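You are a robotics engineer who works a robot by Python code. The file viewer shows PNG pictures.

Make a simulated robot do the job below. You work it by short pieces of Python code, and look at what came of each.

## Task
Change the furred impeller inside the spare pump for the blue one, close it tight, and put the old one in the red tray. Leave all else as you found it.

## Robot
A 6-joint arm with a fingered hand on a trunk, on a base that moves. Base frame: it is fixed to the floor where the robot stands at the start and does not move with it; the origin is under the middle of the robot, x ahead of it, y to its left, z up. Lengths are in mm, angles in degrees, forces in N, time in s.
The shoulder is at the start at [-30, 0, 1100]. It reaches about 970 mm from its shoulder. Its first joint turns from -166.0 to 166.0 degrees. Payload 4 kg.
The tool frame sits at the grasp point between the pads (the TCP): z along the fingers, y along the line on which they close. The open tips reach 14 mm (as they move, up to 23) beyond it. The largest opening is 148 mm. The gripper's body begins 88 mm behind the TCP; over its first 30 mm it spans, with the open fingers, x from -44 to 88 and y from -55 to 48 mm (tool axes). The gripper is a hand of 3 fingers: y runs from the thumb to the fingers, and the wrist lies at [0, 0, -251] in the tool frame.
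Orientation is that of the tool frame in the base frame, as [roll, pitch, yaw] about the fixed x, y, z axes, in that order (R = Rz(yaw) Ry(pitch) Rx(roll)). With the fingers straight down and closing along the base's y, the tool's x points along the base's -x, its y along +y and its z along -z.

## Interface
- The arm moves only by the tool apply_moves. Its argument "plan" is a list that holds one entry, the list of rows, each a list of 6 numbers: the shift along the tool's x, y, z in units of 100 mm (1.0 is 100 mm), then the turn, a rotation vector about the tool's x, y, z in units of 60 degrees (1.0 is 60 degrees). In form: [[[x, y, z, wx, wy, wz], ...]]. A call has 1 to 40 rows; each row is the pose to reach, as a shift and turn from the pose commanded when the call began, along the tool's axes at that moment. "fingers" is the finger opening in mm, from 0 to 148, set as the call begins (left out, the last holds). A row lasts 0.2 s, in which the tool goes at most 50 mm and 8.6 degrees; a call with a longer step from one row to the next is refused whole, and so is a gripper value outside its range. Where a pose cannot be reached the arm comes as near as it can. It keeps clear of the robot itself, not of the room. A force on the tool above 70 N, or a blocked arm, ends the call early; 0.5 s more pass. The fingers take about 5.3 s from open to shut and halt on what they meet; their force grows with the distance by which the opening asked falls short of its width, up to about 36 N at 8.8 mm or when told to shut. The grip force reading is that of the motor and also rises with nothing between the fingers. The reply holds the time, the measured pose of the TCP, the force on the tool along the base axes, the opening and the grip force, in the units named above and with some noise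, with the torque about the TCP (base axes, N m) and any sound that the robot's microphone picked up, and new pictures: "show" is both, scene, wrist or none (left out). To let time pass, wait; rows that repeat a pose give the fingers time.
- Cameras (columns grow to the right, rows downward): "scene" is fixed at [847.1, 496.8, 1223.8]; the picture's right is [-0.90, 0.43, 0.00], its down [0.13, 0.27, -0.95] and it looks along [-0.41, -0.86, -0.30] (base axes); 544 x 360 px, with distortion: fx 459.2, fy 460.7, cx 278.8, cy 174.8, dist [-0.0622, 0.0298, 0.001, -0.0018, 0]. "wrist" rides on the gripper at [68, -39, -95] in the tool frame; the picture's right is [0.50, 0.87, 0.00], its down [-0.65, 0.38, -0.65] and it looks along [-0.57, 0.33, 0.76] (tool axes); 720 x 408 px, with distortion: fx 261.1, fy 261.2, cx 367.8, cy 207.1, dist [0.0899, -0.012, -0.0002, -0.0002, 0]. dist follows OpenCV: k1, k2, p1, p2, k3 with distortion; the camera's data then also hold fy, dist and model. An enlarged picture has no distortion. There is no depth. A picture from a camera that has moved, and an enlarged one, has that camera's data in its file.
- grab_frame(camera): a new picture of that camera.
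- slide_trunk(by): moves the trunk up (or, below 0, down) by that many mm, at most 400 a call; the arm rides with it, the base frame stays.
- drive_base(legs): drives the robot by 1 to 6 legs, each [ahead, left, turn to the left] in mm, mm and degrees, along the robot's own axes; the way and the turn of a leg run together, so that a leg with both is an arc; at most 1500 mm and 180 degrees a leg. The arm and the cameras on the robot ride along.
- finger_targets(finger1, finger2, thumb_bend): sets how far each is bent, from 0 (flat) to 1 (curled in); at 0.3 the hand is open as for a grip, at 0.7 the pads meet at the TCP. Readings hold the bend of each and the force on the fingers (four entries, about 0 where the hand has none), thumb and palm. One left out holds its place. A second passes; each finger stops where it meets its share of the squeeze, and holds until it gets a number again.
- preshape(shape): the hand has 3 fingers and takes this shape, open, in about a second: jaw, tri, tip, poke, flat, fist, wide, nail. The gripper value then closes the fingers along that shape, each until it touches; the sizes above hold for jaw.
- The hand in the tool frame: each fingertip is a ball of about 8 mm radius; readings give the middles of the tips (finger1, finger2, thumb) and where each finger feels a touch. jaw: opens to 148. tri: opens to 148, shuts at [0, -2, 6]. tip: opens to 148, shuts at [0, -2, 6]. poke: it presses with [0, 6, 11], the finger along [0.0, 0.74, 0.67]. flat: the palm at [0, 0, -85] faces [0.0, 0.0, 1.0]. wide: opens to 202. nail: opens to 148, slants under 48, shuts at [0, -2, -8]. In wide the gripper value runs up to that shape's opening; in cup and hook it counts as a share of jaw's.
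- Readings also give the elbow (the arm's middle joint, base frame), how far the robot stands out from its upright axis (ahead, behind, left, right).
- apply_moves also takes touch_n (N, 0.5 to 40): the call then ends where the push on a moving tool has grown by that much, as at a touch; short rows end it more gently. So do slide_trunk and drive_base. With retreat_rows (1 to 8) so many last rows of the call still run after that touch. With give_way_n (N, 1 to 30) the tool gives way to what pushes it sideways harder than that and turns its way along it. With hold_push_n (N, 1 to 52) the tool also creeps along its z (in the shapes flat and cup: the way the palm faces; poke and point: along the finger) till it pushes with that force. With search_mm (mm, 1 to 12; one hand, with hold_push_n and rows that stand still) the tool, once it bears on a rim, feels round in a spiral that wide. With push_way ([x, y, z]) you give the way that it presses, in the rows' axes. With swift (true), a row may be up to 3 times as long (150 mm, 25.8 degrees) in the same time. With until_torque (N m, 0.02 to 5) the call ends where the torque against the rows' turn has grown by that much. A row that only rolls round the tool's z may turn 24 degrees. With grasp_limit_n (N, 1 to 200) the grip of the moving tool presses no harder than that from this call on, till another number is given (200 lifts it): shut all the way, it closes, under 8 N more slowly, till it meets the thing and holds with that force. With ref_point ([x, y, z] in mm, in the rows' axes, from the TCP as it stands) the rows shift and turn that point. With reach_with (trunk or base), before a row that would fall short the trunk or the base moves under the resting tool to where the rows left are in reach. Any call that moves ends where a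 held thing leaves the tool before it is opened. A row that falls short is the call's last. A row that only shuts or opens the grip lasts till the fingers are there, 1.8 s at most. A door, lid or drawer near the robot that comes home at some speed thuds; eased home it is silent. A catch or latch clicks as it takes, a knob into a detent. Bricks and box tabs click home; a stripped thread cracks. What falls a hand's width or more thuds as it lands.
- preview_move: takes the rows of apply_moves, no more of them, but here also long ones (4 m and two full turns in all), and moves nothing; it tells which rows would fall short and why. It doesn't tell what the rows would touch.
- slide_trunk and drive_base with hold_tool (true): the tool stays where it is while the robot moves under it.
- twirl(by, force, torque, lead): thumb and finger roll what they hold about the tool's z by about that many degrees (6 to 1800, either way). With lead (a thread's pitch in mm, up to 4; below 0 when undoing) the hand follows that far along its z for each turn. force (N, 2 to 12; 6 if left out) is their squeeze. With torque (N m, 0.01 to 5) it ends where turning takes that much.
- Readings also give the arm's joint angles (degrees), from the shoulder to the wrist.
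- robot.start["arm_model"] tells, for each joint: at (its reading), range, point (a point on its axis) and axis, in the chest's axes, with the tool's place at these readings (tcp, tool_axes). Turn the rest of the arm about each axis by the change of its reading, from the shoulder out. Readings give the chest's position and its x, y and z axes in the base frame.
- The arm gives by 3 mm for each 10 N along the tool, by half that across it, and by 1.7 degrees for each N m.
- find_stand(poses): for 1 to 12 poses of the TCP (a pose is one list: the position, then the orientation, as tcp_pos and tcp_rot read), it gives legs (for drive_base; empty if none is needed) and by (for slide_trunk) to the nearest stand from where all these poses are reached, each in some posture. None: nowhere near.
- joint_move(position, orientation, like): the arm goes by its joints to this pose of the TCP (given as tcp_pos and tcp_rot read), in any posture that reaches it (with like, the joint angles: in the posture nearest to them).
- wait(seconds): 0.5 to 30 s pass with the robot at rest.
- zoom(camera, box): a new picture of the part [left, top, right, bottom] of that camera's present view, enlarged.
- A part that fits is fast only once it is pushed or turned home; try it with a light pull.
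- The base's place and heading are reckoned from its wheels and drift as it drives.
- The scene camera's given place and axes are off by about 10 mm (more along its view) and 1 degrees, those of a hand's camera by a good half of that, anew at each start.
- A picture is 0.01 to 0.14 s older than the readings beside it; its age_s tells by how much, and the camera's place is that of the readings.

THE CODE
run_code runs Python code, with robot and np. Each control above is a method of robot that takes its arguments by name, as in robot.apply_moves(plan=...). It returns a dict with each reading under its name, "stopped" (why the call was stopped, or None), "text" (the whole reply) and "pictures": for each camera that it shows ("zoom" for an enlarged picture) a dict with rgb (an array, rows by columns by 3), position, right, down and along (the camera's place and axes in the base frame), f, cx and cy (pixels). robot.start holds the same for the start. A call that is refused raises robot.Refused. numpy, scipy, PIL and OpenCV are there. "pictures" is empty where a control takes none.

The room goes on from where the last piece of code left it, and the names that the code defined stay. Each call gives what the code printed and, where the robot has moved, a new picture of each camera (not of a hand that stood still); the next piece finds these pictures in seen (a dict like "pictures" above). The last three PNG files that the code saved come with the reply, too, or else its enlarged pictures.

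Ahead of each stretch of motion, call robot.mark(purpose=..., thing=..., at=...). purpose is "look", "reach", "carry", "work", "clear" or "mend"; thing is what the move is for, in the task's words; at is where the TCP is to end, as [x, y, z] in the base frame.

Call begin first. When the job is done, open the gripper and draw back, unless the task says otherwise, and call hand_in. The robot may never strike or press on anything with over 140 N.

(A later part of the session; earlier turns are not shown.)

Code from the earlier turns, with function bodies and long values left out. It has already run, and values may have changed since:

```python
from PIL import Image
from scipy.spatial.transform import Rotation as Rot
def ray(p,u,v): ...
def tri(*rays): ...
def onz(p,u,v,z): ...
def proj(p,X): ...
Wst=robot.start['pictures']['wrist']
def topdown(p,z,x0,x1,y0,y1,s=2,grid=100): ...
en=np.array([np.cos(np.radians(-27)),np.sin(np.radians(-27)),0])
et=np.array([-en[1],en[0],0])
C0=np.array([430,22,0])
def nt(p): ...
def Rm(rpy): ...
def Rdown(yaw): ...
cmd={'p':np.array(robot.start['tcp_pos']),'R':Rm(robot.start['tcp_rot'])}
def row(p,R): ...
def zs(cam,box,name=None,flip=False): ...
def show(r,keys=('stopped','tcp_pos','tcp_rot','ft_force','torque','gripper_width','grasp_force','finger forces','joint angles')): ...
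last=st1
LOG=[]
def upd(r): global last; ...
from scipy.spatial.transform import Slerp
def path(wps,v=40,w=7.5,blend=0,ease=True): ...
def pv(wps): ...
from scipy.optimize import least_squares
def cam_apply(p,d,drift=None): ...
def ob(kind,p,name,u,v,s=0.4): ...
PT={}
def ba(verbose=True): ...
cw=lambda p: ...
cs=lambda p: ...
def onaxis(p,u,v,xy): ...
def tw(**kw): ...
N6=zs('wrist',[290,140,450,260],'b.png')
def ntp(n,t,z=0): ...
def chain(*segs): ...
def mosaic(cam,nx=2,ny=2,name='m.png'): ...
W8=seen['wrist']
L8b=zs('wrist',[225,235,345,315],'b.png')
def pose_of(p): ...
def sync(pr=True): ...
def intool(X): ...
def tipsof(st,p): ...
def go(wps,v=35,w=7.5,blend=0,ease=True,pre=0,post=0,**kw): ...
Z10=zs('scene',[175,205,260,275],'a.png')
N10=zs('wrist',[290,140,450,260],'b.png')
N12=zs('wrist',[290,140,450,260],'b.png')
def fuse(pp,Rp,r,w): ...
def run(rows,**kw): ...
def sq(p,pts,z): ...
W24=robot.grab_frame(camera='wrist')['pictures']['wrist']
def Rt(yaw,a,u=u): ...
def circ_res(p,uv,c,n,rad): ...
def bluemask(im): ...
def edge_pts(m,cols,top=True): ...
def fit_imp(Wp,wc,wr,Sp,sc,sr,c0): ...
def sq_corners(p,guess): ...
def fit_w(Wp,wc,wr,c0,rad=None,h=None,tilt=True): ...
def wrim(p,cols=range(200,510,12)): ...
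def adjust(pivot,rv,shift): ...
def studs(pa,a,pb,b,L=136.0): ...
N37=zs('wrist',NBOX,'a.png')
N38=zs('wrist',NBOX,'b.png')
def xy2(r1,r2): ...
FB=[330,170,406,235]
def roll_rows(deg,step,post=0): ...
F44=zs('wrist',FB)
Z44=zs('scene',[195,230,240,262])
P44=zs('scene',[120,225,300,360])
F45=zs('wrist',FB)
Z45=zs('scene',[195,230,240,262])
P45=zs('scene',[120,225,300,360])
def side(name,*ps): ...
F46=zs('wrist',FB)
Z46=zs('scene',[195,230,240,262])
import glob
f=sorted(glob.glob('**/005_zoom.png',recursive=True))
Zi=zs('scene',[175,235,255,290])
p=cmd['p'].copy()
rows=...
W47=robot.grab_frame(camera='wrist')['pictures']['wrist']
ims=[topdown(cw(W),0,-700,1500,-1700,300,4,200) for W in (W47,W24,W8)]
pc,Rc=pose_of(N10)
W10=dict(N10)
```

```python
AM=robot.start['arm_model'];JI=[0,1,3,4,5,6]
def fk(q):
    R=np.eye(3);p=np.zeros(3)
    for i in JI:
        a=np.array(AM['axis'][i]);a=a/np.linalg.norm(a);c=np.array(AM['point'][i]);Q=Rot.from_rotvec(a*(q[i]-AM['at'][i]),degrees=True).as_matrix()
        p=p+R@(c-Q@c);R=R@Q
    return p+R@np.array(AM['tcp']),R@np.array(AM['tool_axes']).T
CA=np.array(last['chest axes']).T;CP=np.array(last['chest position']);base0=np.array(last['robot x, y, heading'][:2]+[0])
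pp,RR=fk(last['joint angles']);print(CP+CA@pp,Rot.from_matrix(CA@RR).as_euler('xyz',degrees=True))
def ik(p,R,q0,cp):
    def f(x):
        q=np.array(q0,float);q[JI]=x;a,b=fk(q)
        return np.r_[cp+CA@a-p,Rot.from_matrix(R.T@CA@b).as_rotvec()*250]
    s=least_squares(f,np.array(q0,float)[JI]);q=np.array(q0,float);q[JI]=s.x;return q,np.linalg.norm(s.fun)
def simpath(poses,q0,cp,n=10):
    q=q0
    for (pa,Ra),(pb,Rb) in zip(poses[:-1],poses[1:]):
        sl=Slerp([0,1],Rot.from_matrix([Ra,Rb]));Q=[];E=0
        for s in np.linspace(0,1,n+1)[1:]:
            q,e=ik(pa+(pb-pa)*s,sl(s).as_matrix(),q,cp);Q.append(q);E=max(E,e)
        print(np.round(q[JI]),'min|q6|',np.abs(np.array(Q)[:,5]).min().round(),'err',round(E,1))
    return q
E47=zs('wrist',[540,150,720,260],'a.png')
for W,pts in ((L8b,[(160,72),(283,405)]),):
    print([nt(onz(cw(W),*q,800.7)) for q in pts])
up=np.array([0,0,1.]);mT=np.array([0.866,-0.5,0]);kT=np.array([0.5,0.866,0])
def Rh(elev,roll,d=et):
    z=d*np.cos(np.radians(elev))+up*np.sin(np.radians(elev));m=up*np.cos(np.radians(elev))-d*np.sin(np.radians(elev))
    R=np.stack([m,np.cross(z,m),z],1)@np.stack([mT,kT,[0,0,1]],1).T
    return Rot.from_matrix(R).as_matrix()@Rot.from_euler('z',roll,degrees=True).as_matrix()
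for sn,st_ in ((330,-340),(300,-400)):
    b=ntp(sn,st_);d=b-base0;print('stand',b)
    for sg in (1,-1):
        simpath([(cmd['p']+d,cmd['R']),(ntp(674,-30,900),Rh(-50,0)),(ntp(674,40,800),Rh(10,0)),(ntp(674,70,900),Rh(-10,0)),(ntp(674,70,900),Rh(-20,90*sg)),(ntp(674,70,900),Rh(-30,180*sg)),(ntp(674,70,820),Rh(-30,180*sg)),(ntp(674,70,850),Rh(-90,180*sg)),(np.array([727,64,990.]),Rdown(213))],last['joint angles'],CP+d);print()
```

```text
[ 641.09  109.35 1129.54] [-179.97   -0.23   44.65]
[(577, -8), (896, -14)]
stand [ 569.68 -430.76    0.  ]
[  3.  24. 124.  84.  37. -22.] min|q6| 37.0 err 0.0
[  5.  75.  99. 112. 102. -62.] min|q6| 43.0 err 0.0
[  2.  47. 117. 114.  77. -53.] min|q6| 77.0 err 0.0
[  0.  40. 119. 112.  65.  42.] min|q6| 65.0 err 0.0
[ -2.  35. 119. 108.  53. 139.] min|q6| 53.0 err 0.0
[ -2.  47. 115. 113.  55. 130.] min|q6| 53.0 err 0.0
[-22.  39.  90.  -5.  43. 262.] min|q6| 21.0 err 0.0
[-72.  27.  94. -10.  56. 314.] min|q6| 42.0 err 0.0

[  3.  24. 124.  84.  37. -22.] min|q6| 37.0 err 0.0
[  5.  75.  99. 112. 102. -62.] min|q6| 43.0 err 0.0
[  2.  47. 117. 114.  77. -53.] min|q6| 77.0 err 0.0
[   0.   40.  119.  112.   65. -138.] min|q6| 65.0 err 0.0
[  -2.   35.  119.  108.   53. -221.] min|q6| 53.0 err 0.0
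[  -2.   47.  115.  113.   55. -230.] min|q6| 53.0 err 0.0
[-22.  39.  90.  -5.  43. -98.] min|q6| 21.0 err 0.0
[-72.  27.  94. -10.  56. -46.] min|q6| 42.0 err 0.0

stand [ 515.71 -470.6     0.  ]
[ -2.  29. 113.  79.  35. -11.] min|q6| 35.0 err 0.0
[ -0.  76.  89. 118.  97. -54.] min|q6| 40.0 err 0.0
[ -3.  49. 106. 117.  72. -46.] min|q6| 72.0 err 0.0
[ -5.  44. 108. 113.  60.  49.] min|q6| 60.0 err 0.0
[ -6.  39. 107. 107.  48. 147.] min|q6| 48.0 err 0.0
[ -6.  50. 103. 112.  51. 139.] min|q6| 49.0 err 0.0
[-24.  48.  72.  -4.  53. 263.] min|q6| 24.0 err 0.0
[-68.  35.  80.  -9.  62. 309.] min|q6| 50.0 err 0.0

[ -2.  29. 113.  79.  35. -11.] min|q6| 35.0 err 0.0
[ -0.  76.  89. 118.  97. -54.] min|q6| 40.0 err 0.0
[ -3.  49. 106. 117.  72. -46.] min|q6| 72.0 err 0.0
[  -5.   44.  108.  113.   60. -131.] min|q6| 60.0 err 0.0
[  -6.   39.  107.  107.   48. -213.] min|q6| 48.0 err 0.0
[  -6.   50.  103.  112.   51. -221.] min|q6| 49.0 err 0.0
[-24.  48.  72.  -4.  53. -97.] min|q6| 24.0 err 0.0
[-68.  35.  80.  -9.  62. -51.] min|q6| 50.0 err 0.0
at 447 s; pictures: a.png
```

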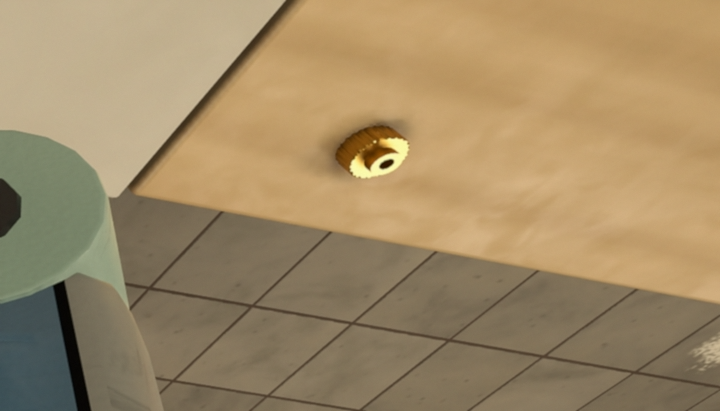

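```python
ob('w',E47,'lost',386,163,1.5);ba(False);print(PT['lost'])
pts=[base0,ntp(-300,-150),ntp(-150,-350),ntp(330,-350)]
legs=[[float(b[0]-a[0]),float(b[1]-a[1]),0.] for a,b in zip(pts[:-1],pts[1:])];print(legs)
robot.mark(purpose='mend',thing='dropped nut',at=list(cmd['p']+pts[-1]-base0))
r=upd(robot.drive_base(legs=legs));print(r['text']);fuse(None,None,r,1)
```

```text
[1052.   -246.68  816.11]
[[-268.9005322174424, -467.2538287063912, 0.0], [42.85287868034584, -246.29987979860562, 0.0], [427.6831316104165, -217.91543987498244, 0.0]]
time_s: 456.8
tcp_pos: [856.5, -816.3, 1129.7]
tcp_rot: [-179.9, -0.2, 45.1]
ft_force: [-0.5, 0.0, 1.0]
torque: [-0.01, 0.0, 0.03]
gripper_width: 29.8
grasp_force: 0.0
shape: tip
bend: [0.62, 0.61, 0.62]
finger forces: [0.0, 0.1, 0.1, 0.0, 0.1, 0.0]
fingertips: [[20.3, 12.7, 6.4], [-20.1, 11.6, 6.3], [0.1, -22.7, 6.8]]
joint angles: [55.6, 12.7, 0.0, 88.9, 7.8, 73.7, -12.3]
elbow: [666.3, -534.2, 1439.7]
trunk travel left (down, up): [-251.0, 65.0]
robot x, y, heading: [574.4, -435.4, 0.2]
stands out: [344.0, 292.0, 333.0, 448.0]
chest position: [516.0, -434.3, 1104.9]
chest axes: [[0.9881, 0.0038, -0.1535], [-0.0039, 1.0, 0.0001], [0.1535, 0.0005, 0.9881]]
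est [ 856.59 -816.59 1129.35] [-179.91   -0.25   44.98] cam [ 856.68 -816.89 1129.  ]
at 457 s; pictures: scene, wrist
```

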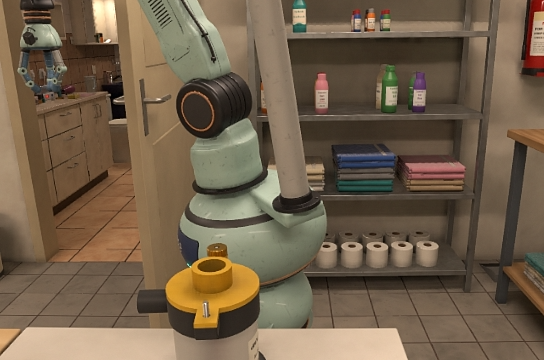

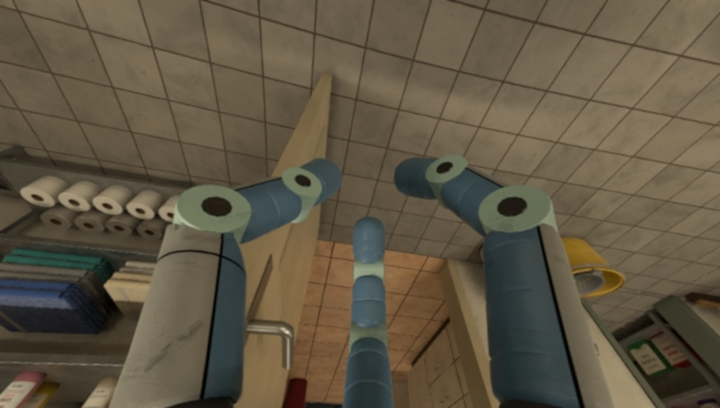

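```python
CA=np.array(last['chest axes']).T;CP=np.array(last['chest position'])
wp=[(ntp(690,-170,960),Rh(-50,0)),(ntp(675,-60,830),Rh(0,0))]
simpath([(cmd['p'],cmd['R'])]+wp+[(ntp(675,40,797),Rh(10,0)),(ntp(675,60,900),Rh(-10,0)),(ntp(675,60,900),Rh(-20,90)),(ntp(675,60,900),Rh(-30,179)),(ntp(675,60,820),Rh(-30,179))],last['joint angles'],CP)
pv(wp+[(ntp(675,40,797),Rh(10,0)),(ntp(675,60,900),Rh(-10,0)),(ntp(675,60,900),Rh(-20,90)),(ntp(675,60,900),Rh(-30,179)),(ntp(675,60,820),Rh(-30,179))])
for yaw in (97,150,217): pv([(ntp(675,60,1000),Rdown(90)),([727,64,1000],Rdown(yaw)),([727,64,958],Rdown(yaw))])
```

```text
[ 25.  14. 128.  64.  50. -19.] min|q6| 50.0 err 0.0
[ 19.  64. 114.  98.  94. -66.] min|q6| 52.0 err 0.0
[  5.  75.  99. 112. 102. -63.] min|q6| 95.0 err 0.0
[  2.  46. 119. 114.  78. -54.] min|q6| 78.0 err 0.0
[  1.  40. 121. 112.  66.  40.] min|q6| 66.0 err 0.0
[ -1.  34. 121. 109.  53. 136.] min|q6| 53.0 err 0.0
[ -1.  46. 117. 114.  56. 127.] min|q6| 54.0 err 0.0
would fall short: row 6, 7 (row 6: joint 6 at its end (1 is at the shoulder); short by 2.0 mm and 68.0 degrees; another posture of the arm reaches the last pose; with reach_with the robot looks for a place from which the rows are in reach)
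every row is in reach
every row is in reach
every row is in reach
at 457 s; pictures: scene, wrist
```

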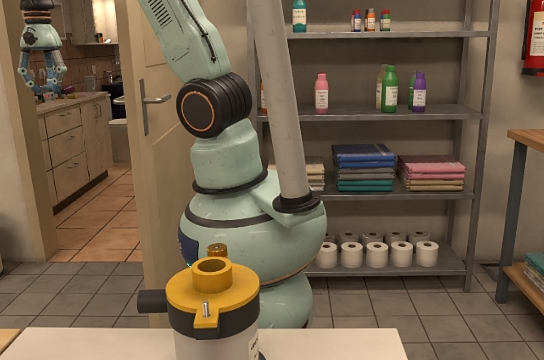

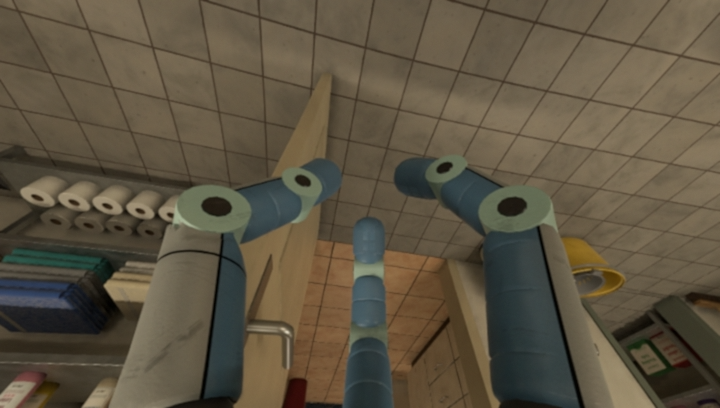

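```python
robot.mark(purpose='mend',thing='dropped nut',at=list(ntp(675,-60,830)))
r=go(wp,v=32,w=6.5,blend=2,fingers=52)
W48=robot.grab_frame(camera='wrist')['pictures']['wrist']
L48=zs('wrist',[320,95,420,165],'a.png');Z48=zs('scene',[0,200,200,360],'b.png')
```

```text
time_s: 461.8 | tcp_pos: [1005.6, -339.0, 831.4] | tcp_rot: [-89.9, -60.0, -26.7] | ft_force: [-0.1, -0.7, 0.3] | torque: [-0.02, 0.0, 0.01] | gripper_width: 50.9 | grasp_force: 0.0 | finger forces: [0.0, 0.1, 0.0, 0.1, 0.0, 0.0] | fingertips: [[28.7, 16.4, 6.5], [-28.9, 17.3, 5.9], [-0.1, -33.9, 6.1]] | joint angles: [18.6, 63.9, 0.0, 113.8, 98.3, 93.7, -65.6] | joints allow a turn about the tool's z of: [230.0, -100.0]
est [1004.61 -338.42  830.25] [-89.97 -59.98 -26.91] cam [1004.9  -339.4   829.87]
at 462 s; pictures: scene, wrist, a.png, b.png
```

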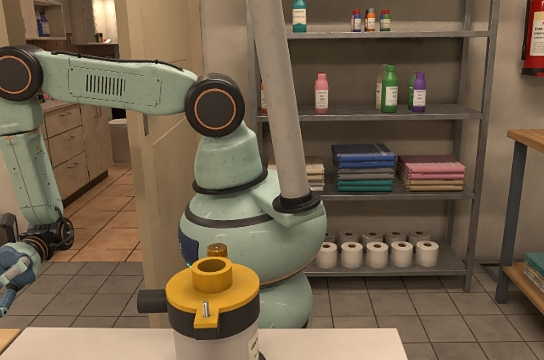

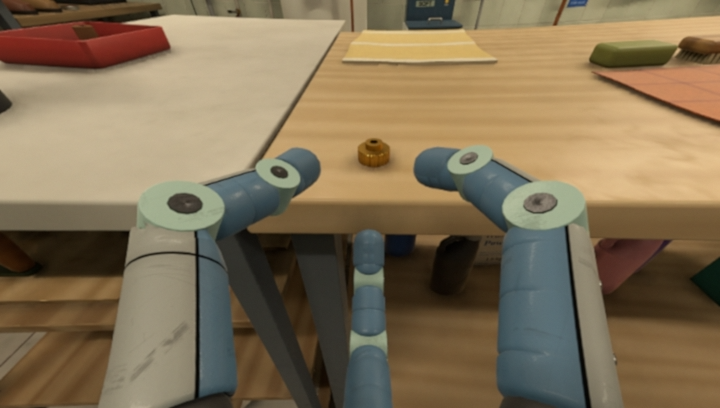

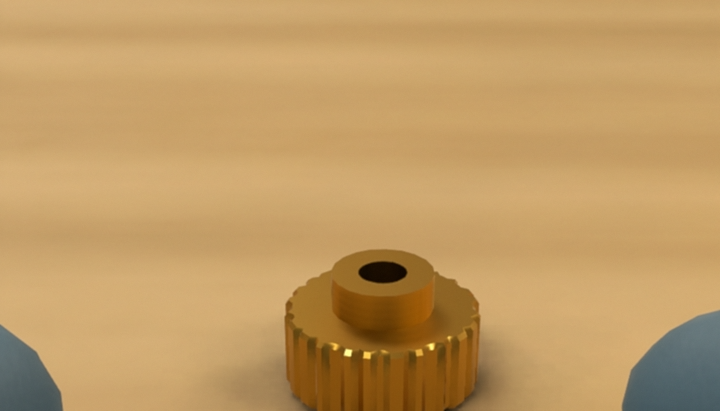

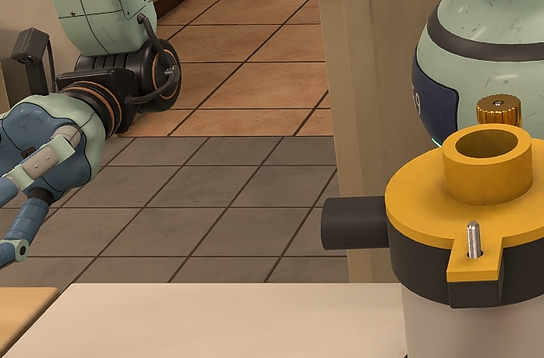

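```python
def ntz(X): X=np.array(X)-C0;return np.array([X@en,X@et,X[2]])
print('dia',np.linalg.norm(onz(cw(N10),256,213,959.4)-onz(cw(N10),442,213,959.4)),np.linalg.norm(onz(cw(N37),261,212,817)-onz(cw(N37),452,212,817)))
for z in (812,814,816,818):
    print(z,ntz(onz(cw(L48),383,272,z)),np.linalg.norm(onz(cw(L48),284.5,311,z-5)-onz(cw(L48),481,311,z-5)))
e1=onz(cw(W48),300,204,800.5);e2=onz(cw(W48),700,203,800.5);e3=onz(cw(W48),20,204,800.5);print(ntz(e1),ntz(e2),ntz(e3))
def ont(p,u,v,t):
    o,d=ray(p,u,v);return o+d*(t-(o-C0)@et)/(d@et)
te=ntz(e1)[1];print('slab bottom',ntz(ont(cw(W48),400,235,te)),'leg',ntz(ont(cw(W48),336,240,te+20)),ntz(ont(cw(W48),288,240,te+20)))
L48b=zs('wrist',[350,130,398,172],'a.png');U48=zs('wrist',[215,170,455,340],'b.png')
```

```text
dia 27.090682294371035 26.91797305488244
812 [680.46  43.51 812.  ] 27.890948210019243
814 [680.4   39.45 814.  ] 27.36347531692274
816 [680.34  35.39 816.  ] 26.836002423826077
818 [680.28  31.33 818.  ] 26.308529530729803
[630.13 -24.87 800.5 ] [878.01 -24.61 800.5 ] [460.92 -24.99 800.5 ]
slab bottom [699.62 -24.87 770.4 ] leg [647.42  -4.87 743.18] [605.86  -4.87 743.43]
at 462 s; pictures: a.png, b.png
```

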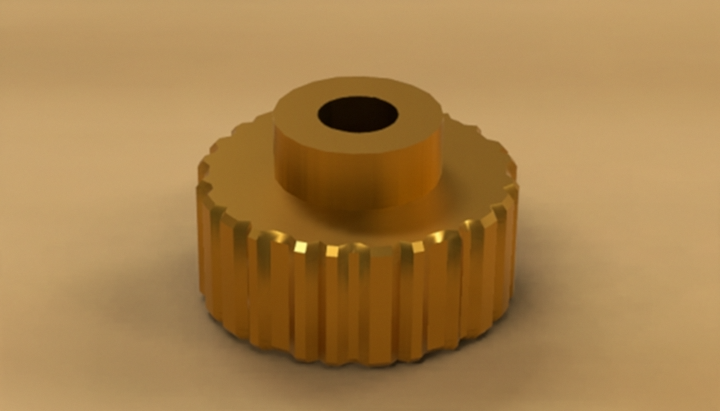

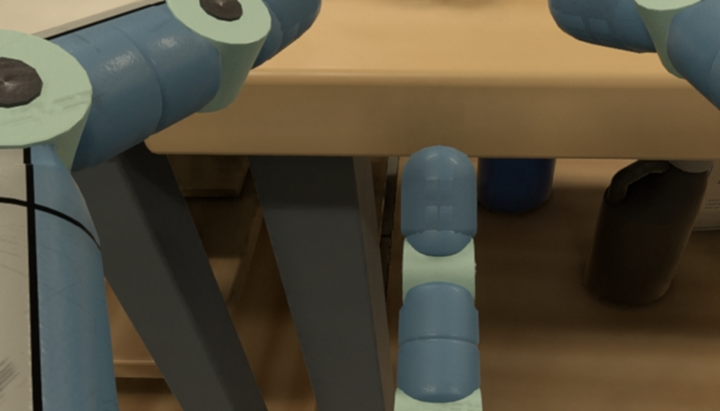

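```python
def ft(**kw):
    r=upd(robot.finger_targets(**kw))
    skip=('joint angles','elbow','trunk travel','robot x','stands out','chest')
    print(' | '.join(l for l in r['text'].split('\n') if not l.startswith(skip)));return r
r=ft(finger2=0.38)
PIN=11.3*mT+np.array([0,0,6.])
RP=Rh(8,0)
def tcp_for(X,R): return np.array(X)-R@PIN
f2=np.array(r['fingertips'][1])
if -f2@mT>58:
    r=go([(tcp_for(ntp(680.3,-45,814),RP),RP),(tcp_for(ntp(680.3,5,813),RP),RP)],v=10,w=4,blend=0.5,touch_n=4)
L49=zs('wrist',[290,120,450,240],'a.png')
```

```text
time_s: 463.0 | tcp_pos: [1005.3, -339.0, 831.5] | tcp_rot: [-90.2, -59.9, -26.8] | ft_force: [-0.1, 0.1, 0.2] | mean force: [-0.27, 0.05, 0.25] | torque: [0.0, 0.04, 0.02] | gripper_width: 44.0 | grasp_force: 0.1 | shape: fingers | bend: [0.56, 0.47, 0.56] | finger forces: [0.1, 0.0, 0.1, 0.0, 0.1, 0.0] | fingertips: [[28.7, 16.4, 6.5], [-42.7, 24.8, 8.0], [-0.1, -33.9, 6.1]]
at 463 s; pictures: scene, wrist, a.png
```

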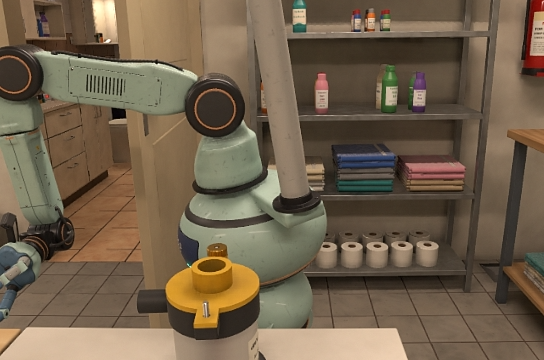

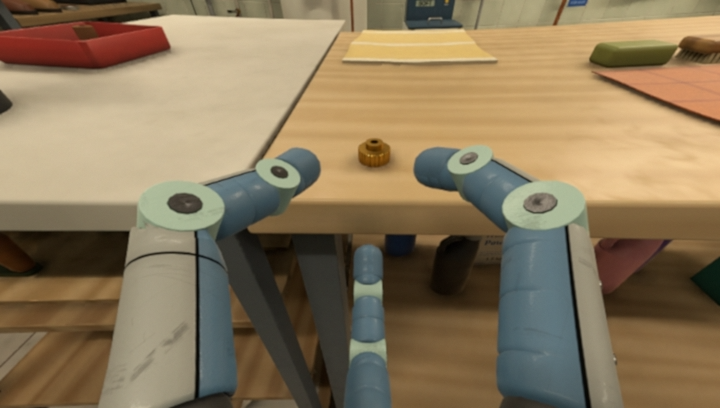

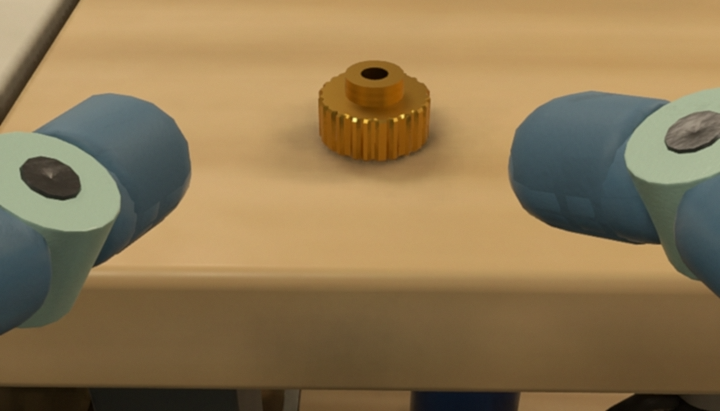

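```python
r=go([(tcp_for(ntp(680.3,-45,814),RP),RP)],v=10,w=3)
f2=np.array(r['fingertips'][1]);print(r['bend'],ntz(cmd['p']+cmd['R']@f2))
if (cmd['p']+cmd['R']@f2)[2]<755:
    r=go([(tcp_for(ntp(680.3,8,812),RP),RP)],v=10,touch_n=4)
L49=zs('wrist',[290,120,450,240],'a.png')
```

```text
time_s: 464.5 | tcp_pos: [1012.2, -330.1, 801.3] | tcp_rot: [-73.9, -59.1, -40.8] | ft_force: [0.5, -0.9, -0.3] | torque: [0.03, -0.04, -0.01] | gripper_width: 44.0 | grasp_force: 0.1 | finger forces: [0.0, 0.0, 0.0, 0.0, 0.0, 0.1] | fingertips: [[28.7, 16.4, 6.5], [-57.4, 33.4, 5.6], [-0.1, -33.9, 6.1]] | joint angles: [16.4, 73.8, 0.0, 104.4, 99.6, 101.8, -66.4] | joints allow a turn about the tool's z of: [230.0, -100.0]
est [1013.19 -330.48  801.67] [-74.14 -59.06 -40.63] cam [1012.52 -329.8   801.1 ]
[0.56, 0.38, 0.56] [679.89 -34.43 736.7 ]
time_s: 467.2 | tcp_pos: [1038.3, -284.1, 798.4] | tcp_rot: [-73.9, -59.1, -40.8] | ft_force: [-0.3, -0.6, 1.0] | torque: [-0.03, -0.02, -0.03] | gripper_width: 44.0 | grasp_force: 0.0 | finger forces: [0.0, 0.0, 0.0, 0.1, 0.0, 0.0] | fingertips: [[28.7, 16.4, 6.5], [-57.4, 33.4, 5.6], [-0.1, -33.9, 6.1]] | joint angles: [9.5, 73.9, 0.0, 102.0, 107.0, 100.9, -64.1] | joints allow a turn about the tool's z of: [230.0, -100.0]
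est [1037.75 -283.75  799.43] [-74.15 -59.08 -40.64] cam [1037.06 -283.81  798.84]
at 467 s; pictures: scene, wrist, a.png
```

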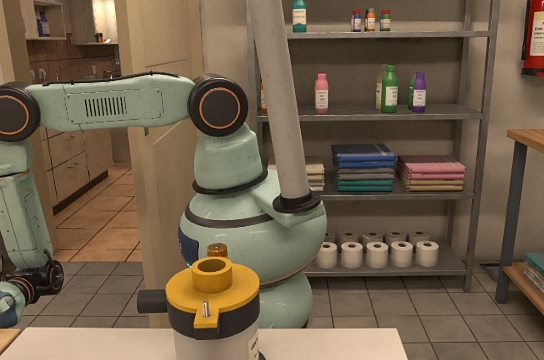

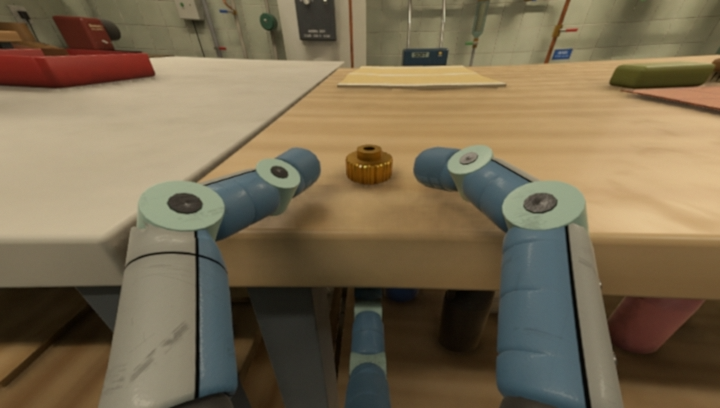

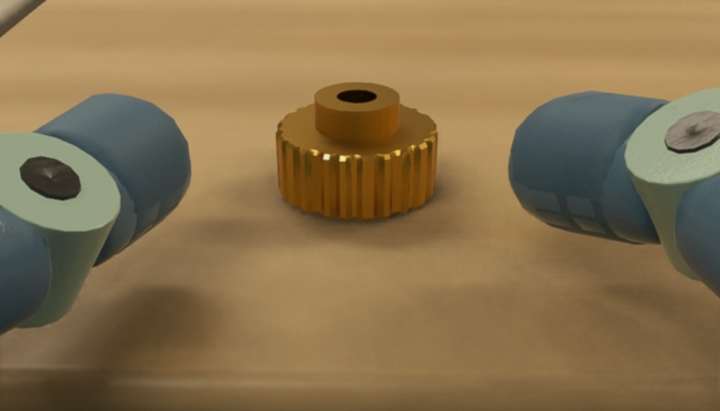

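```python
def nut_by_size(p,hole,l,r_,dz,dia=27.0):
    p=cw(p);z=least_squares(lambda z:[np.linalg.norm(onz(p,*l,z[0]+dz)-onz(p,*r_,z[0]+dz))-dia],[816.]).x[0]
    return onz(p,*hole,z)
def mkz(p,X):
    pc,Rc=pose_of(p);v=Rc.T@(X-pc);return np.array([v@mT,v@kT,v[2]])
X=nut_by_size(L49,(357,96),(276,130),(438.5,130),-5);print(ntz(X),mkz(L49,X),mkz(L49,X-[0,0,8]))
print(ntz(tri(ray(cw(L49),357,96),ray(cw(L48),383,272))[0]))
L49b=zs('wrist',[338,138,400,190],'a.png')
pc,Rc=pose_of(L49);print(proj(cw(L49),pc+np.array(last['fingertips'])@Rc.T), proj(cw(N38),tipsof(LOG[[i for i,l in enumerate(LOG) if l['time_s']==332.3][0]],N38)))
```

```text
[680.25  36.67 815.78] [12.01  0.62 35.62] [ 4.09  0.61 34.48]
[680.28  33.65 816.86]
[[560.54 165.4 ]
 [355.91 531.46]
 [138.23 166.9 ]] [[477.62 141.01]
 [357.72 279.79]
 [239.26 146.38]]
at 467 s; pictures: a.png
```

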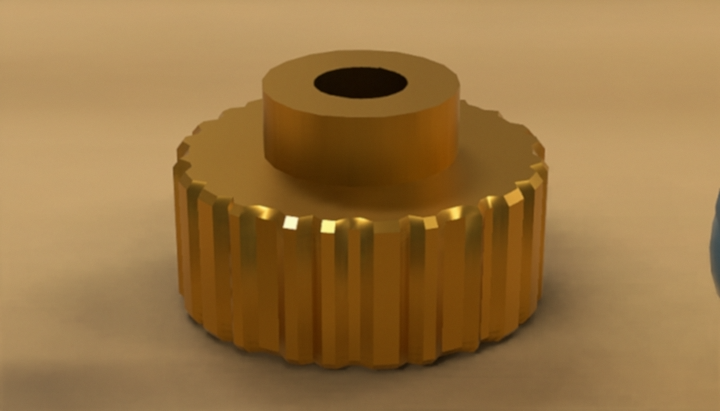

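```python
r=go([(tcp_for(ntp(680.5,35.5,808.3),RP),RP)],v=6,touch_n=3,grasp_limit_n=6)
L50=zs('wrist',[290,120,450,240],'a.png');L50b=zs('wrist',[330,145,408,205],'b.png')
```

```text
time_s: 469.2 | tcp_pos: [1050.9, -260.4, 796.2] | tcp_rot: [-73.9, -59.1, -40.8] | ft_force: [-0.5, -0.3, 0.0] | torque: [0.0, 0.03, 0.0] | gripper_width: 44.0 | grasp_force: 0.0 | finger forces: [0.0, 0.0, 0.0, 0.0, 0.1, 0.0] | fingertips: [[28.7, 16.4, 6.5], [-57.4, 33.4, 5.6], [-0.1, -33.9, 6.1]] | joint angles: [6.1, 74.3, 0.0, 100.1, 110.6, 100.1, -62.7] | joints allow a turn about the tool's z of: [230.0, -110.0]
est [1050.46 -259.18  796.19] [-74.18 -59.06 -40.61] cam [1050.03 -257.92  795.95]
at 469 s; pictures: scene, wrist, a.png, b.png
```

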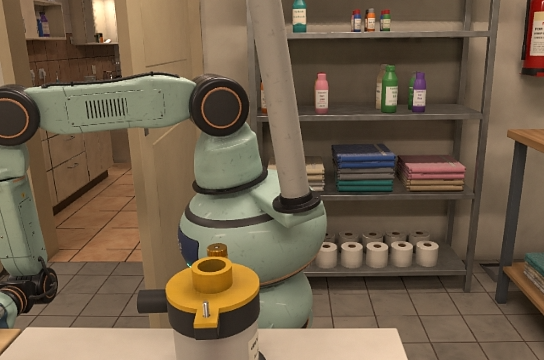

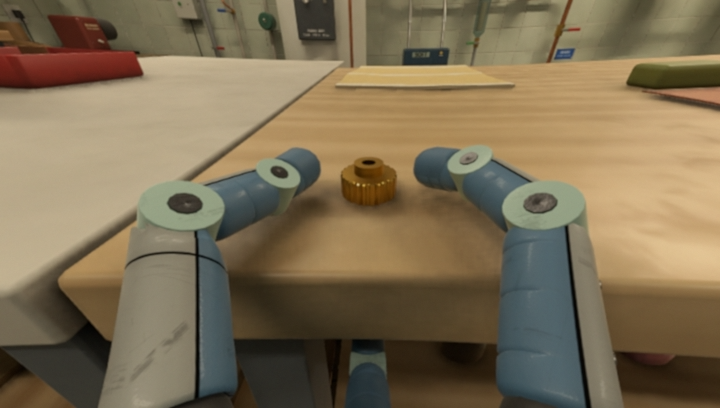

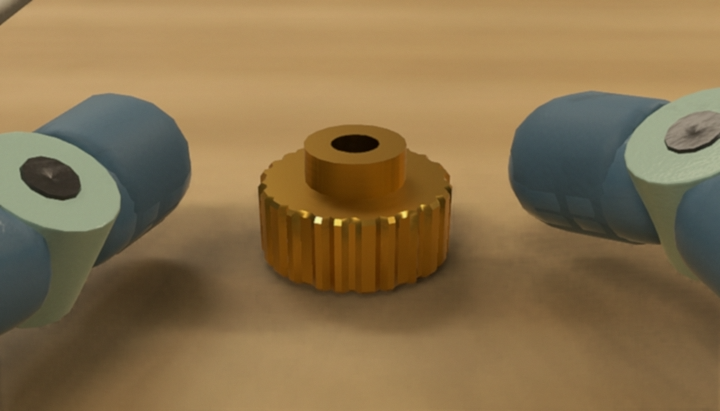

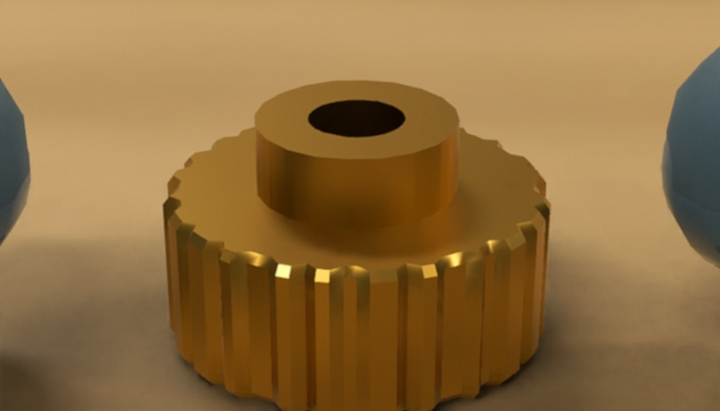

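```python
X=nut_by_size(L50b,(356.5,118),(163,205),(551.5,205),-6);print(ntz(X),mkz(L50,X),'mid',mkz(L50,X-[0,0,8]))
for nm,P,h,l,r_ in (('N38',N38,(358,217.5),(263,213),(454,213)),('N12',N12,(353.5,221),(260,217),(446,217)),('N6',N6,(351.5,222.5),(258,218),(445,218))):
    X=nut_by_size(P,h,l,r_,-1);print(nm,mkz(P,X))
X=nut_by_size(F44,(353,211),(180,203),(526,203),-1);print(mkz(F44,X),X)
print(ntz(tri(ray(cw(L49),357,96),ray(cw(L48),383,272),ray(cw(L50b),356.5,118))[0]))
```

```text
[679.83  36.65 816.44] [19.65  0.32  7.41] mid [11.73  0.31  6.28]
N38 [ 2.53  0.71 -2.2 ]
N12 [0.   0.06 0.07]
N6 [ 0.26 -0.22 -0.57]
[ 1.39 -0.53 -0.65] [673.19 -60.16 959.7 ]
[680.13  32.88 817.45]
at 469 s; pictures: none, as the robot has not moved
```

```python
r=ft(finger1=0.63,thumb_bend=0.63)
def mk(v): v=np.array(v,float);return np.array([v@mT,v@kT,v[2]])
print([mk(t) for t in r['fingertips']],r.get('touch'))
L51=zs('wrist',[290,120,450,240],'a.png')
```

```text
time_s: 470.4 | tcp_pos: [1050.8, -260.3, 796.3] | tcp_rot: [-73.9, -59.1, -40.8] | ft_force: [-0.9, 0.9, 0.3] | mean force: [-0.04, 0.14, 0.25] | torque: [0.02, 0.0, -0.03] | gripper_width: 25.7 | grasp_force: 0.0 | shape: fingers | bend: [0.6, 0.38, 0.63] | finger forces: [0.1, 0.1, 0.0, 0.0, 0.5, 0.1] | fingertips: [[22.2, 13.1, 6.9], [-57.4, 33.4, 5.6], [0.2, -21.6, 5.3]] | touch: [-, -, [-0.5, -16.3, 5.0]]
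[array([12.68, 22.44,  6.9 ]), array([-66.41,   0.22,   5.6 ]), array([ 10.97, -18.61,   5.3 ])] [None, None, [-0.5, -16.3, 5.0]]
at 470 s; pictures: scene, wrist, a.png
```

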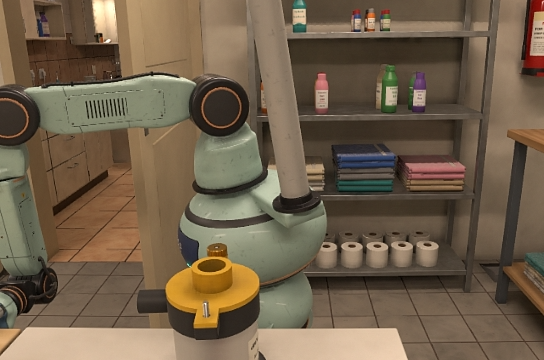

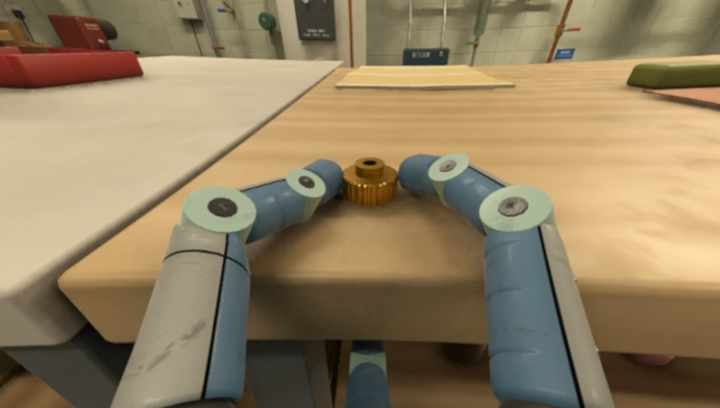

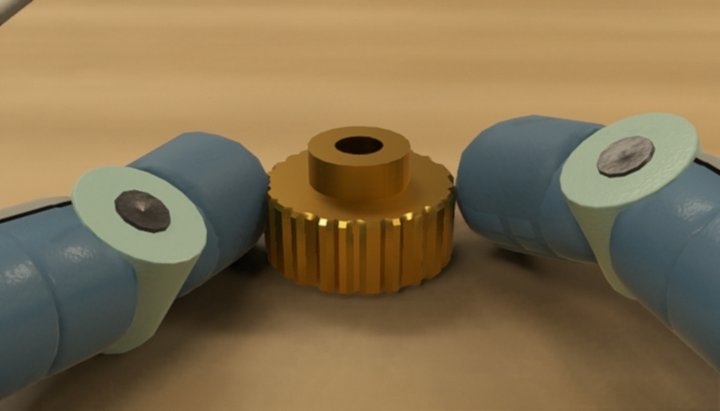

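```python
r=ft(finger1=0.65,thumb_bend=0.65)
def pm(r): print('tips',[mk(t) for t in r['fingertips']],'touch',[None if t is None else mk(t) for t in (r.get('touch') or [])])
pm(r)
L52=zs('wrist',[290,120,450,240],'a.png')
```

```text
time_s: 471.7 | tcp_pos: [1050.9, -259.3, 796.8] | tcp_rot: [-73.9, -59.1, -40.8] | ft_force: [0.7, 0.2, 1.5] | mean force: [-0.32, 0.71, 1.4] | torque: [0.03, 0.04, 0.0] | gripper_width: 22.8 | grasp_force: 2.9 | shape: fingers | bend: [0.61, 0.38, 0.64] | finger forces: [3.0, 0.1, 0.0, 0.0, 3.9, 0.0] | fingertips: [[19.7, 11.7, 7.9], [-57.4, 33.4, 5.6], [0.1, -19.3, 6.2]] | touch: [[16.7, 6.9, 7.1], -, [1.0, -15.4, 6.4]]
tips [array([11.21, 19.98,  7.9 ]), array([-66.41,   0.22,   5.6 ]), array([  9.74, -16.66,   6.2 ])] touch [array([11.01, 14.33,  7.1 ]), None, array([  8.57, -12.84,   6.4 ])]
at 472 s; pictures: scene, wrist, a.png
```

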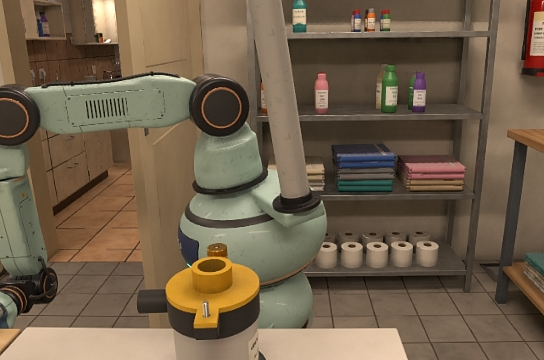

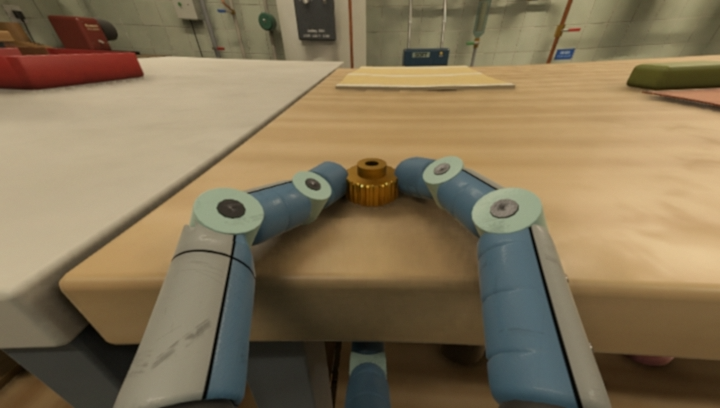

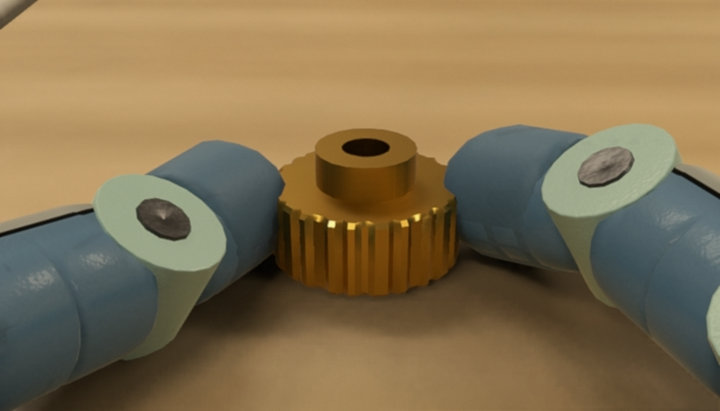

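```python
def fing(az,rt,rd,rm):
    a=np.array([np.cos(np.radians(az)),np.sin(np.radians(az)),0]);z=np.array([0,0,1.])
    K=[(a*rt+6*z,8.5),(a*rd-12*z,10),(a*rm-44*z,12),(a*40-90*z,12)];out=[]
    for (p0,r0),(p1,r1) in zip(K[:-1],K[1:]):
        out+=[(p0+(p1-p0)*s,r0+(r1-r0)*s) for s in (0,.33,.66)]
    return out
HS={'pinch':fing(30,22,36,53)+fing(-90,20,35,53),'f2':fing(150,66,72,72),'cam':[(90*mT+[0,0,-108],28),(60*mT+[0,0,-115],12)],'palm':[(np.array([0,0,-135.]),58),(np.array([0,0,-251.]),65)],'nut':[(10.5*mT+[0,0,6.5],15.5)]}
def slab_d(X):
    n_,t_,z_=ntz(X);return np.hypot(max(-24-t_,0),max(z_-800.5,770-z_,0))
def clear(rows):
    out={k:1e3 for k in HS}
    for rw in rows:
        p=cmd['p']+cmd['R']@np.array(rw[:3])*100;R=cmd['R']@Rot.from_rotvec(np.array(rw[3:])*60,degrees=True).as_matrix()
        for k,L in HS.items(): out[k]=min(out[k],min(slab_d(p+R@c)-r_ for c,r_ in L))
    print({k:round(v,1) for k,v in out.items()})
PIN=10.5*mT+np.array([0,0,6.5])+1.0*kT
def hp(t,z,el,ro,n=681): R=Rh(el,ro);return (tcp_for(ntp(n,t,z),R),R)
seq=[hp(30,816,5,0),hp(8,820,-22,0),hp(6,821,-45,0),hp(25,842,-72,0),hp(45,843,-64,90),hp(50,833,-42,179.5),hp(45,819,-28,179.5)]
simpath([(cmd['p'],cmd['R'])]+seq,last['joint angles'],CP)
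sv=dict(cmd)
for a,b in zip(seq[:-1],seq[1:]):
    cmd['p'],cmd['R']=a;clear(path([b],v=3,w=2))
cmd.update(sv)
robot.mark(purpose='mend',thing='dropped nut',at=list(seq[-1][0]))
r=go([(cmd['p']+[0,0,6],None)],v=1.5,ease=False);pm(r)
L53=zs('wrist',[290,120,450,240],'a.png')
```

```text
[  7.  71. 104. 110.  97. -63.] min|q6| 97.0 err 0.0
[  9.  52. 118. 108.  69. -59.] min|q6| 69.0 err 0.0
[  2.  38. 121. 103.  42. -44.] min|q6| 42.0 err 0.0
[-11.  31. 111.  35.  22.  36.] min|q6| 21.0 err 0.0
[-11.  31. 113.  61.  21. 102.] min|q6| 21.0 err 0.0
[ -3.  37. 117. 105.  41. 141.] min|q6| 24.0 err 0.0
[  2.  46. 118. 111.  59. 128.] min|q6| 43.0 err 0.0
{'pinch': np.float64(6.6), 'f2': np.float64(11.6), 'cam': np.float64(78.5), 'palm': np.float64(28.7), 'nut': np.float64(0.1)}
{'pinch': np.float64(10.8), 'f2': np.float64(8.5), 'cam': np.float64(115.5), 'palm': np.float64(63.1), 'nut': np.float64(4.0)}
{'pinch': np.float64(12.5), 'f2': np.float64(16.1), 'cam': np.float64(130.4), 'palm': np.float64(79.6), 'nut': np.float64(5.5)}
{'pinch': np.float64(26.5), 'f2': np.float64(13.0), 'cam': np.float64(117.9), 'palm': np.float64(112.1), 'nut': np.float64(26.0)}
{'pinch': np.float64(20.9), 'f2': np.float64(35.3), 'cam': np.float64(53.5), 'palm': np.float64(79.1), 'nut': np.float64(17.0)}
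{'pinch': np.float64(9.7), 'f2': np.float64(77.8), 'cam': np.float64(41.4), 'palm': np.float64(49.1), 'nut': np.float64(3.0)}
time_s: 472.8 | tcp_pos: [1050.4, -259.7, 801.8] | tcp_rot: [-74.0, -59.2, -40.8] | ft_force: [0.2, -0.7, 0.2] | torque: [-0.01, 0.0, -0.03] | gripper_width: 21.8 | grasp_force: 3.9 | finger forces: [4.5, 0.0, 0.1, 0.0, 4.3, 0.1] | fingertips: [[20.4, 12.8, 8.1], [-57.4, 33.4, 5.6], [-0.2, -17.3, 5.7]] | touch: [[16.8, 8.2, 6.8], -, [2.6, -11.8, 6.3]] | joint angles: [6.1, 73.3, 0.0, 101.0, 110.7, 100.1, -62.7] | joints allow a turn about the tool's z of: [230.0, -110.0]
est [1050.69 -259.2   802.23] [-73.92 -59.12 -40.81] cam [1050.33 -258.39  800.94]
tips [array([11.27, 21.28,  8.1 ]), array([-66.41,   0.22,   5.6 ]), array([  8.48, -15.08,   5.7 ])] touch [array([10.45, 15.5 ,  6.8 ]), None, array([ 8.15, -8.92,  6.3 ])]
at 473 s; pictures: scene, wrist, a.png
```

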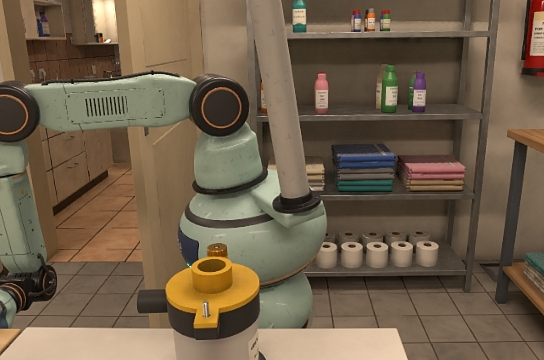

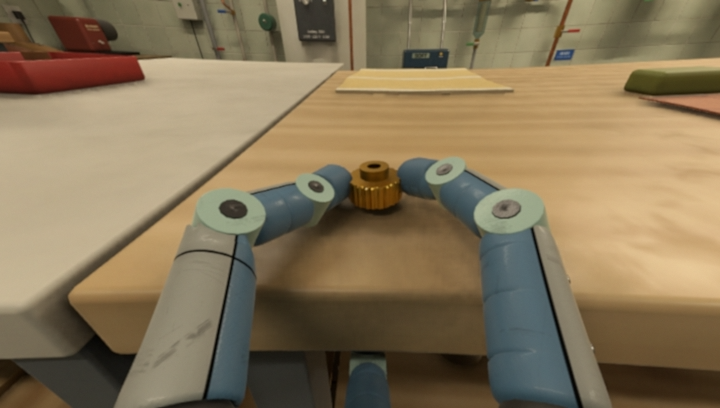

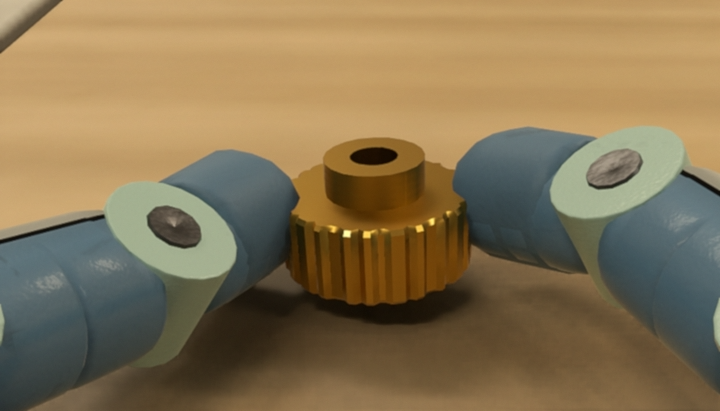

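```python
PIN=10*mT+np.array([0,0,6.5])+3.0*kT
seq=[hp(30,817,5,0),hp(8,820,-22,0),hp(6,821,-45,0),hp(25,842,-72,0),hp(45,843,-64,90),hp(50,833,-42,179.5),hp(45,821,-27,179.5)]
rows=path(seq[:4],v=8,w=4.5,blend=1);clear(rows);print(len(rows),robot.preview_move(plan=[rows])['text'][:200])
r=run(rows);pm(r)
L54=zs('wrist',[290,120,450,240],'a.png')
```

```text
{'pinch': np.float64(5.0), 'f2': np.float64(8.2), 'cam': np.float64(71.3), 'palm': np.float64(22.5), 'nut': np.float64(-1.4)}
21 every row is in reach
fingertips at the last pose, as now bent (base frame): [[1065.0, -272.0, 840.0], [1011.0, -328.0, 819.0], [1031.0, -258.0, 841.0]]
time_s: 477.4 | tcp_pos: [1041.0, -274.2, 845.3] | tcp_rot: [-170.9, -15.4, 31.7] | ft_force: [0.8, -1.2, -0.2] | torque: [-0.01, 0.02, 0.01] | gripper_width: 21.8 | grasp_force: 4.2 | finger forces: [4.3, 0.0, 0.0, 0.0, 4.2, 0.0] | fingertips: [[19.9, 13.5, 8.0], [-57.4, 33.4, 5.6], [-0.2, -17.3, 5.7]] | touch: [[16.6, 8.8, 6.9], -, [3.1, -12.1, 5.7]] | joint angles: [-11.2, 30.6, 0.0, 111.2, 34.4, 21.8, 36.9] | joints allow a turn about the tool's z of: [130.0, -210.0]
est [1040.64 -273.98  845.08] [-170.84  -15.47   31.71] cam [1041.53 -274.3   844.84]
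tips [array([10.48, 21.64,  8.  ]), array([-66.41,   0.22,   5.6 ]), array([  8.48, -15.08,   5.7 ])] touch [array([ 9.98, 15.92,  6.9 ]), None, array([ 8.73, -8.93,  5.7 ])]
at 477 s; pictures: scene, wrist, a.png
```

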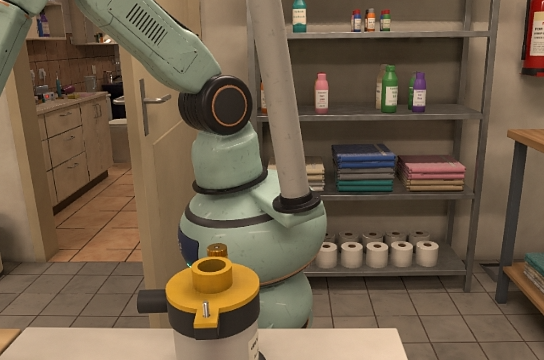

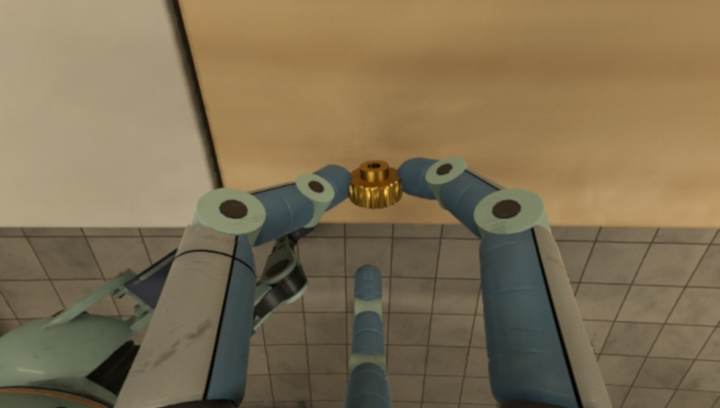

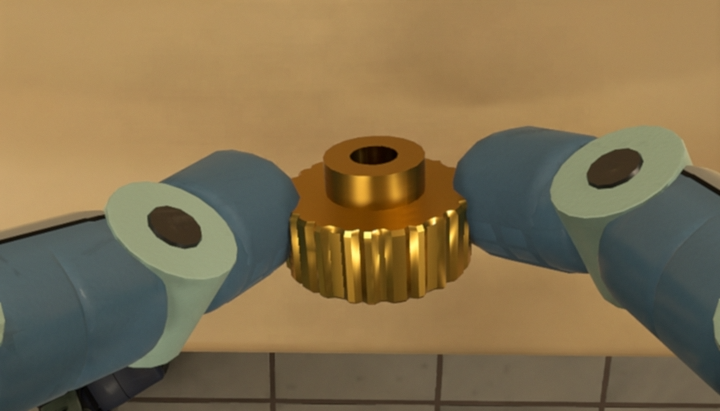

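```python
seq2=[hp(50,843,-64,90),hp(60,833,-42,179.5),hp(60,819,-25,179.5)]
rows=path(seq2,v=8,w=7,blend=1);clear(rows);clear([row(*hp(60,810,-25,179.5))]);t=robot.preview_move(plan=[rows])['text'];print(len(rows),t[:200])
print(max(np.linalg.norm(rw[3:])*60 for rw in rows))
```

```text
{'pinch': np.float64(8.8), 'f2': np.float64(12.9), 'cam': np.float64(25.6), 'palm': np.float64(38.1), 'nut': np.float64(2.6)}
{'pinch': np.float64(-0.2), 'f2': np.float64(70.1), 'cam': np.float64(25.6), 'palm': np.float64(30.0), 'nut': np.float64(-6.4)}
31 every row is in reach
fingertips at the last pose, as now bent (base frame): [[1047.0, -223.0, 817.0], [1081.0, -206.0, 888.0], [1079.0, -241.0, 820.0]]
179.52691430143025
at 477 s; pictures: scene, wrist
```

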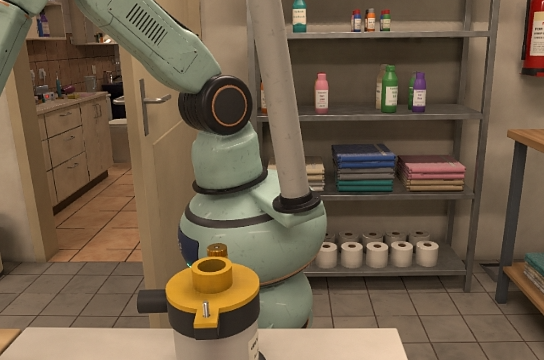

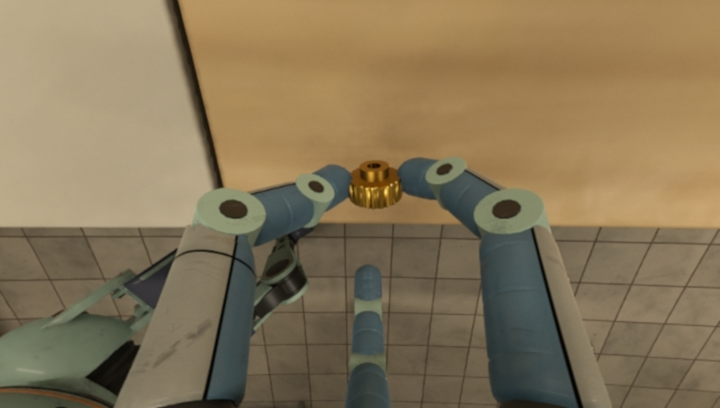

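```python
r=run(rows);pm(r)
L55=zs('wrist',[290,120,450,240],'a.png',True);Z55=zs('scene',[0,240,150,360],'b.png')
```

```text
time_s: 484.1 | tcp_pos: [1065.1, -235.9, 830.7] | tcp_rot: [133.5, 51.9, -170.2] | ft_force: [-0.4, -0.5, -0.6] | torque: [0.02, -0.01, 0.0] | gripper_width: 21.8 | grasp_force: 3.3 | finger forces: [4.2, 0.1, 0.1, 0.1, 4.2, 0.1] | fingertips: [[20.4, 13.7, 7.9], [-57.4, 33.4, 5.6], [-0.2, -17.3, 5.7]] | touch: [[16.8, 7.7, 7.3], -, [3.0, -11.7, 5.2]] | joint angles: [0.6, 47.8, 0.0, 116.0, 113.4, 61.8, 127.2] | joints allow a turn about the tool's z of: [40.0, -300.0]
est [1065.68 -236.48  830.51] [ 133.48   51.99 -170.26] cam [1065.73 -236.99  829.36]
tips [array([10.82, 22.06,  7.9 ]), array([-66.41,   0.22,   5.6 ]), array([  8.48, -15.08,   5.7 ])] touch [array([10.7 , 15.07,  7.3 ]), None, array([ 8.45, -8.63,  5.2 ])]
at 484 s; pictures: scene, wrist, a.png, b.png
```

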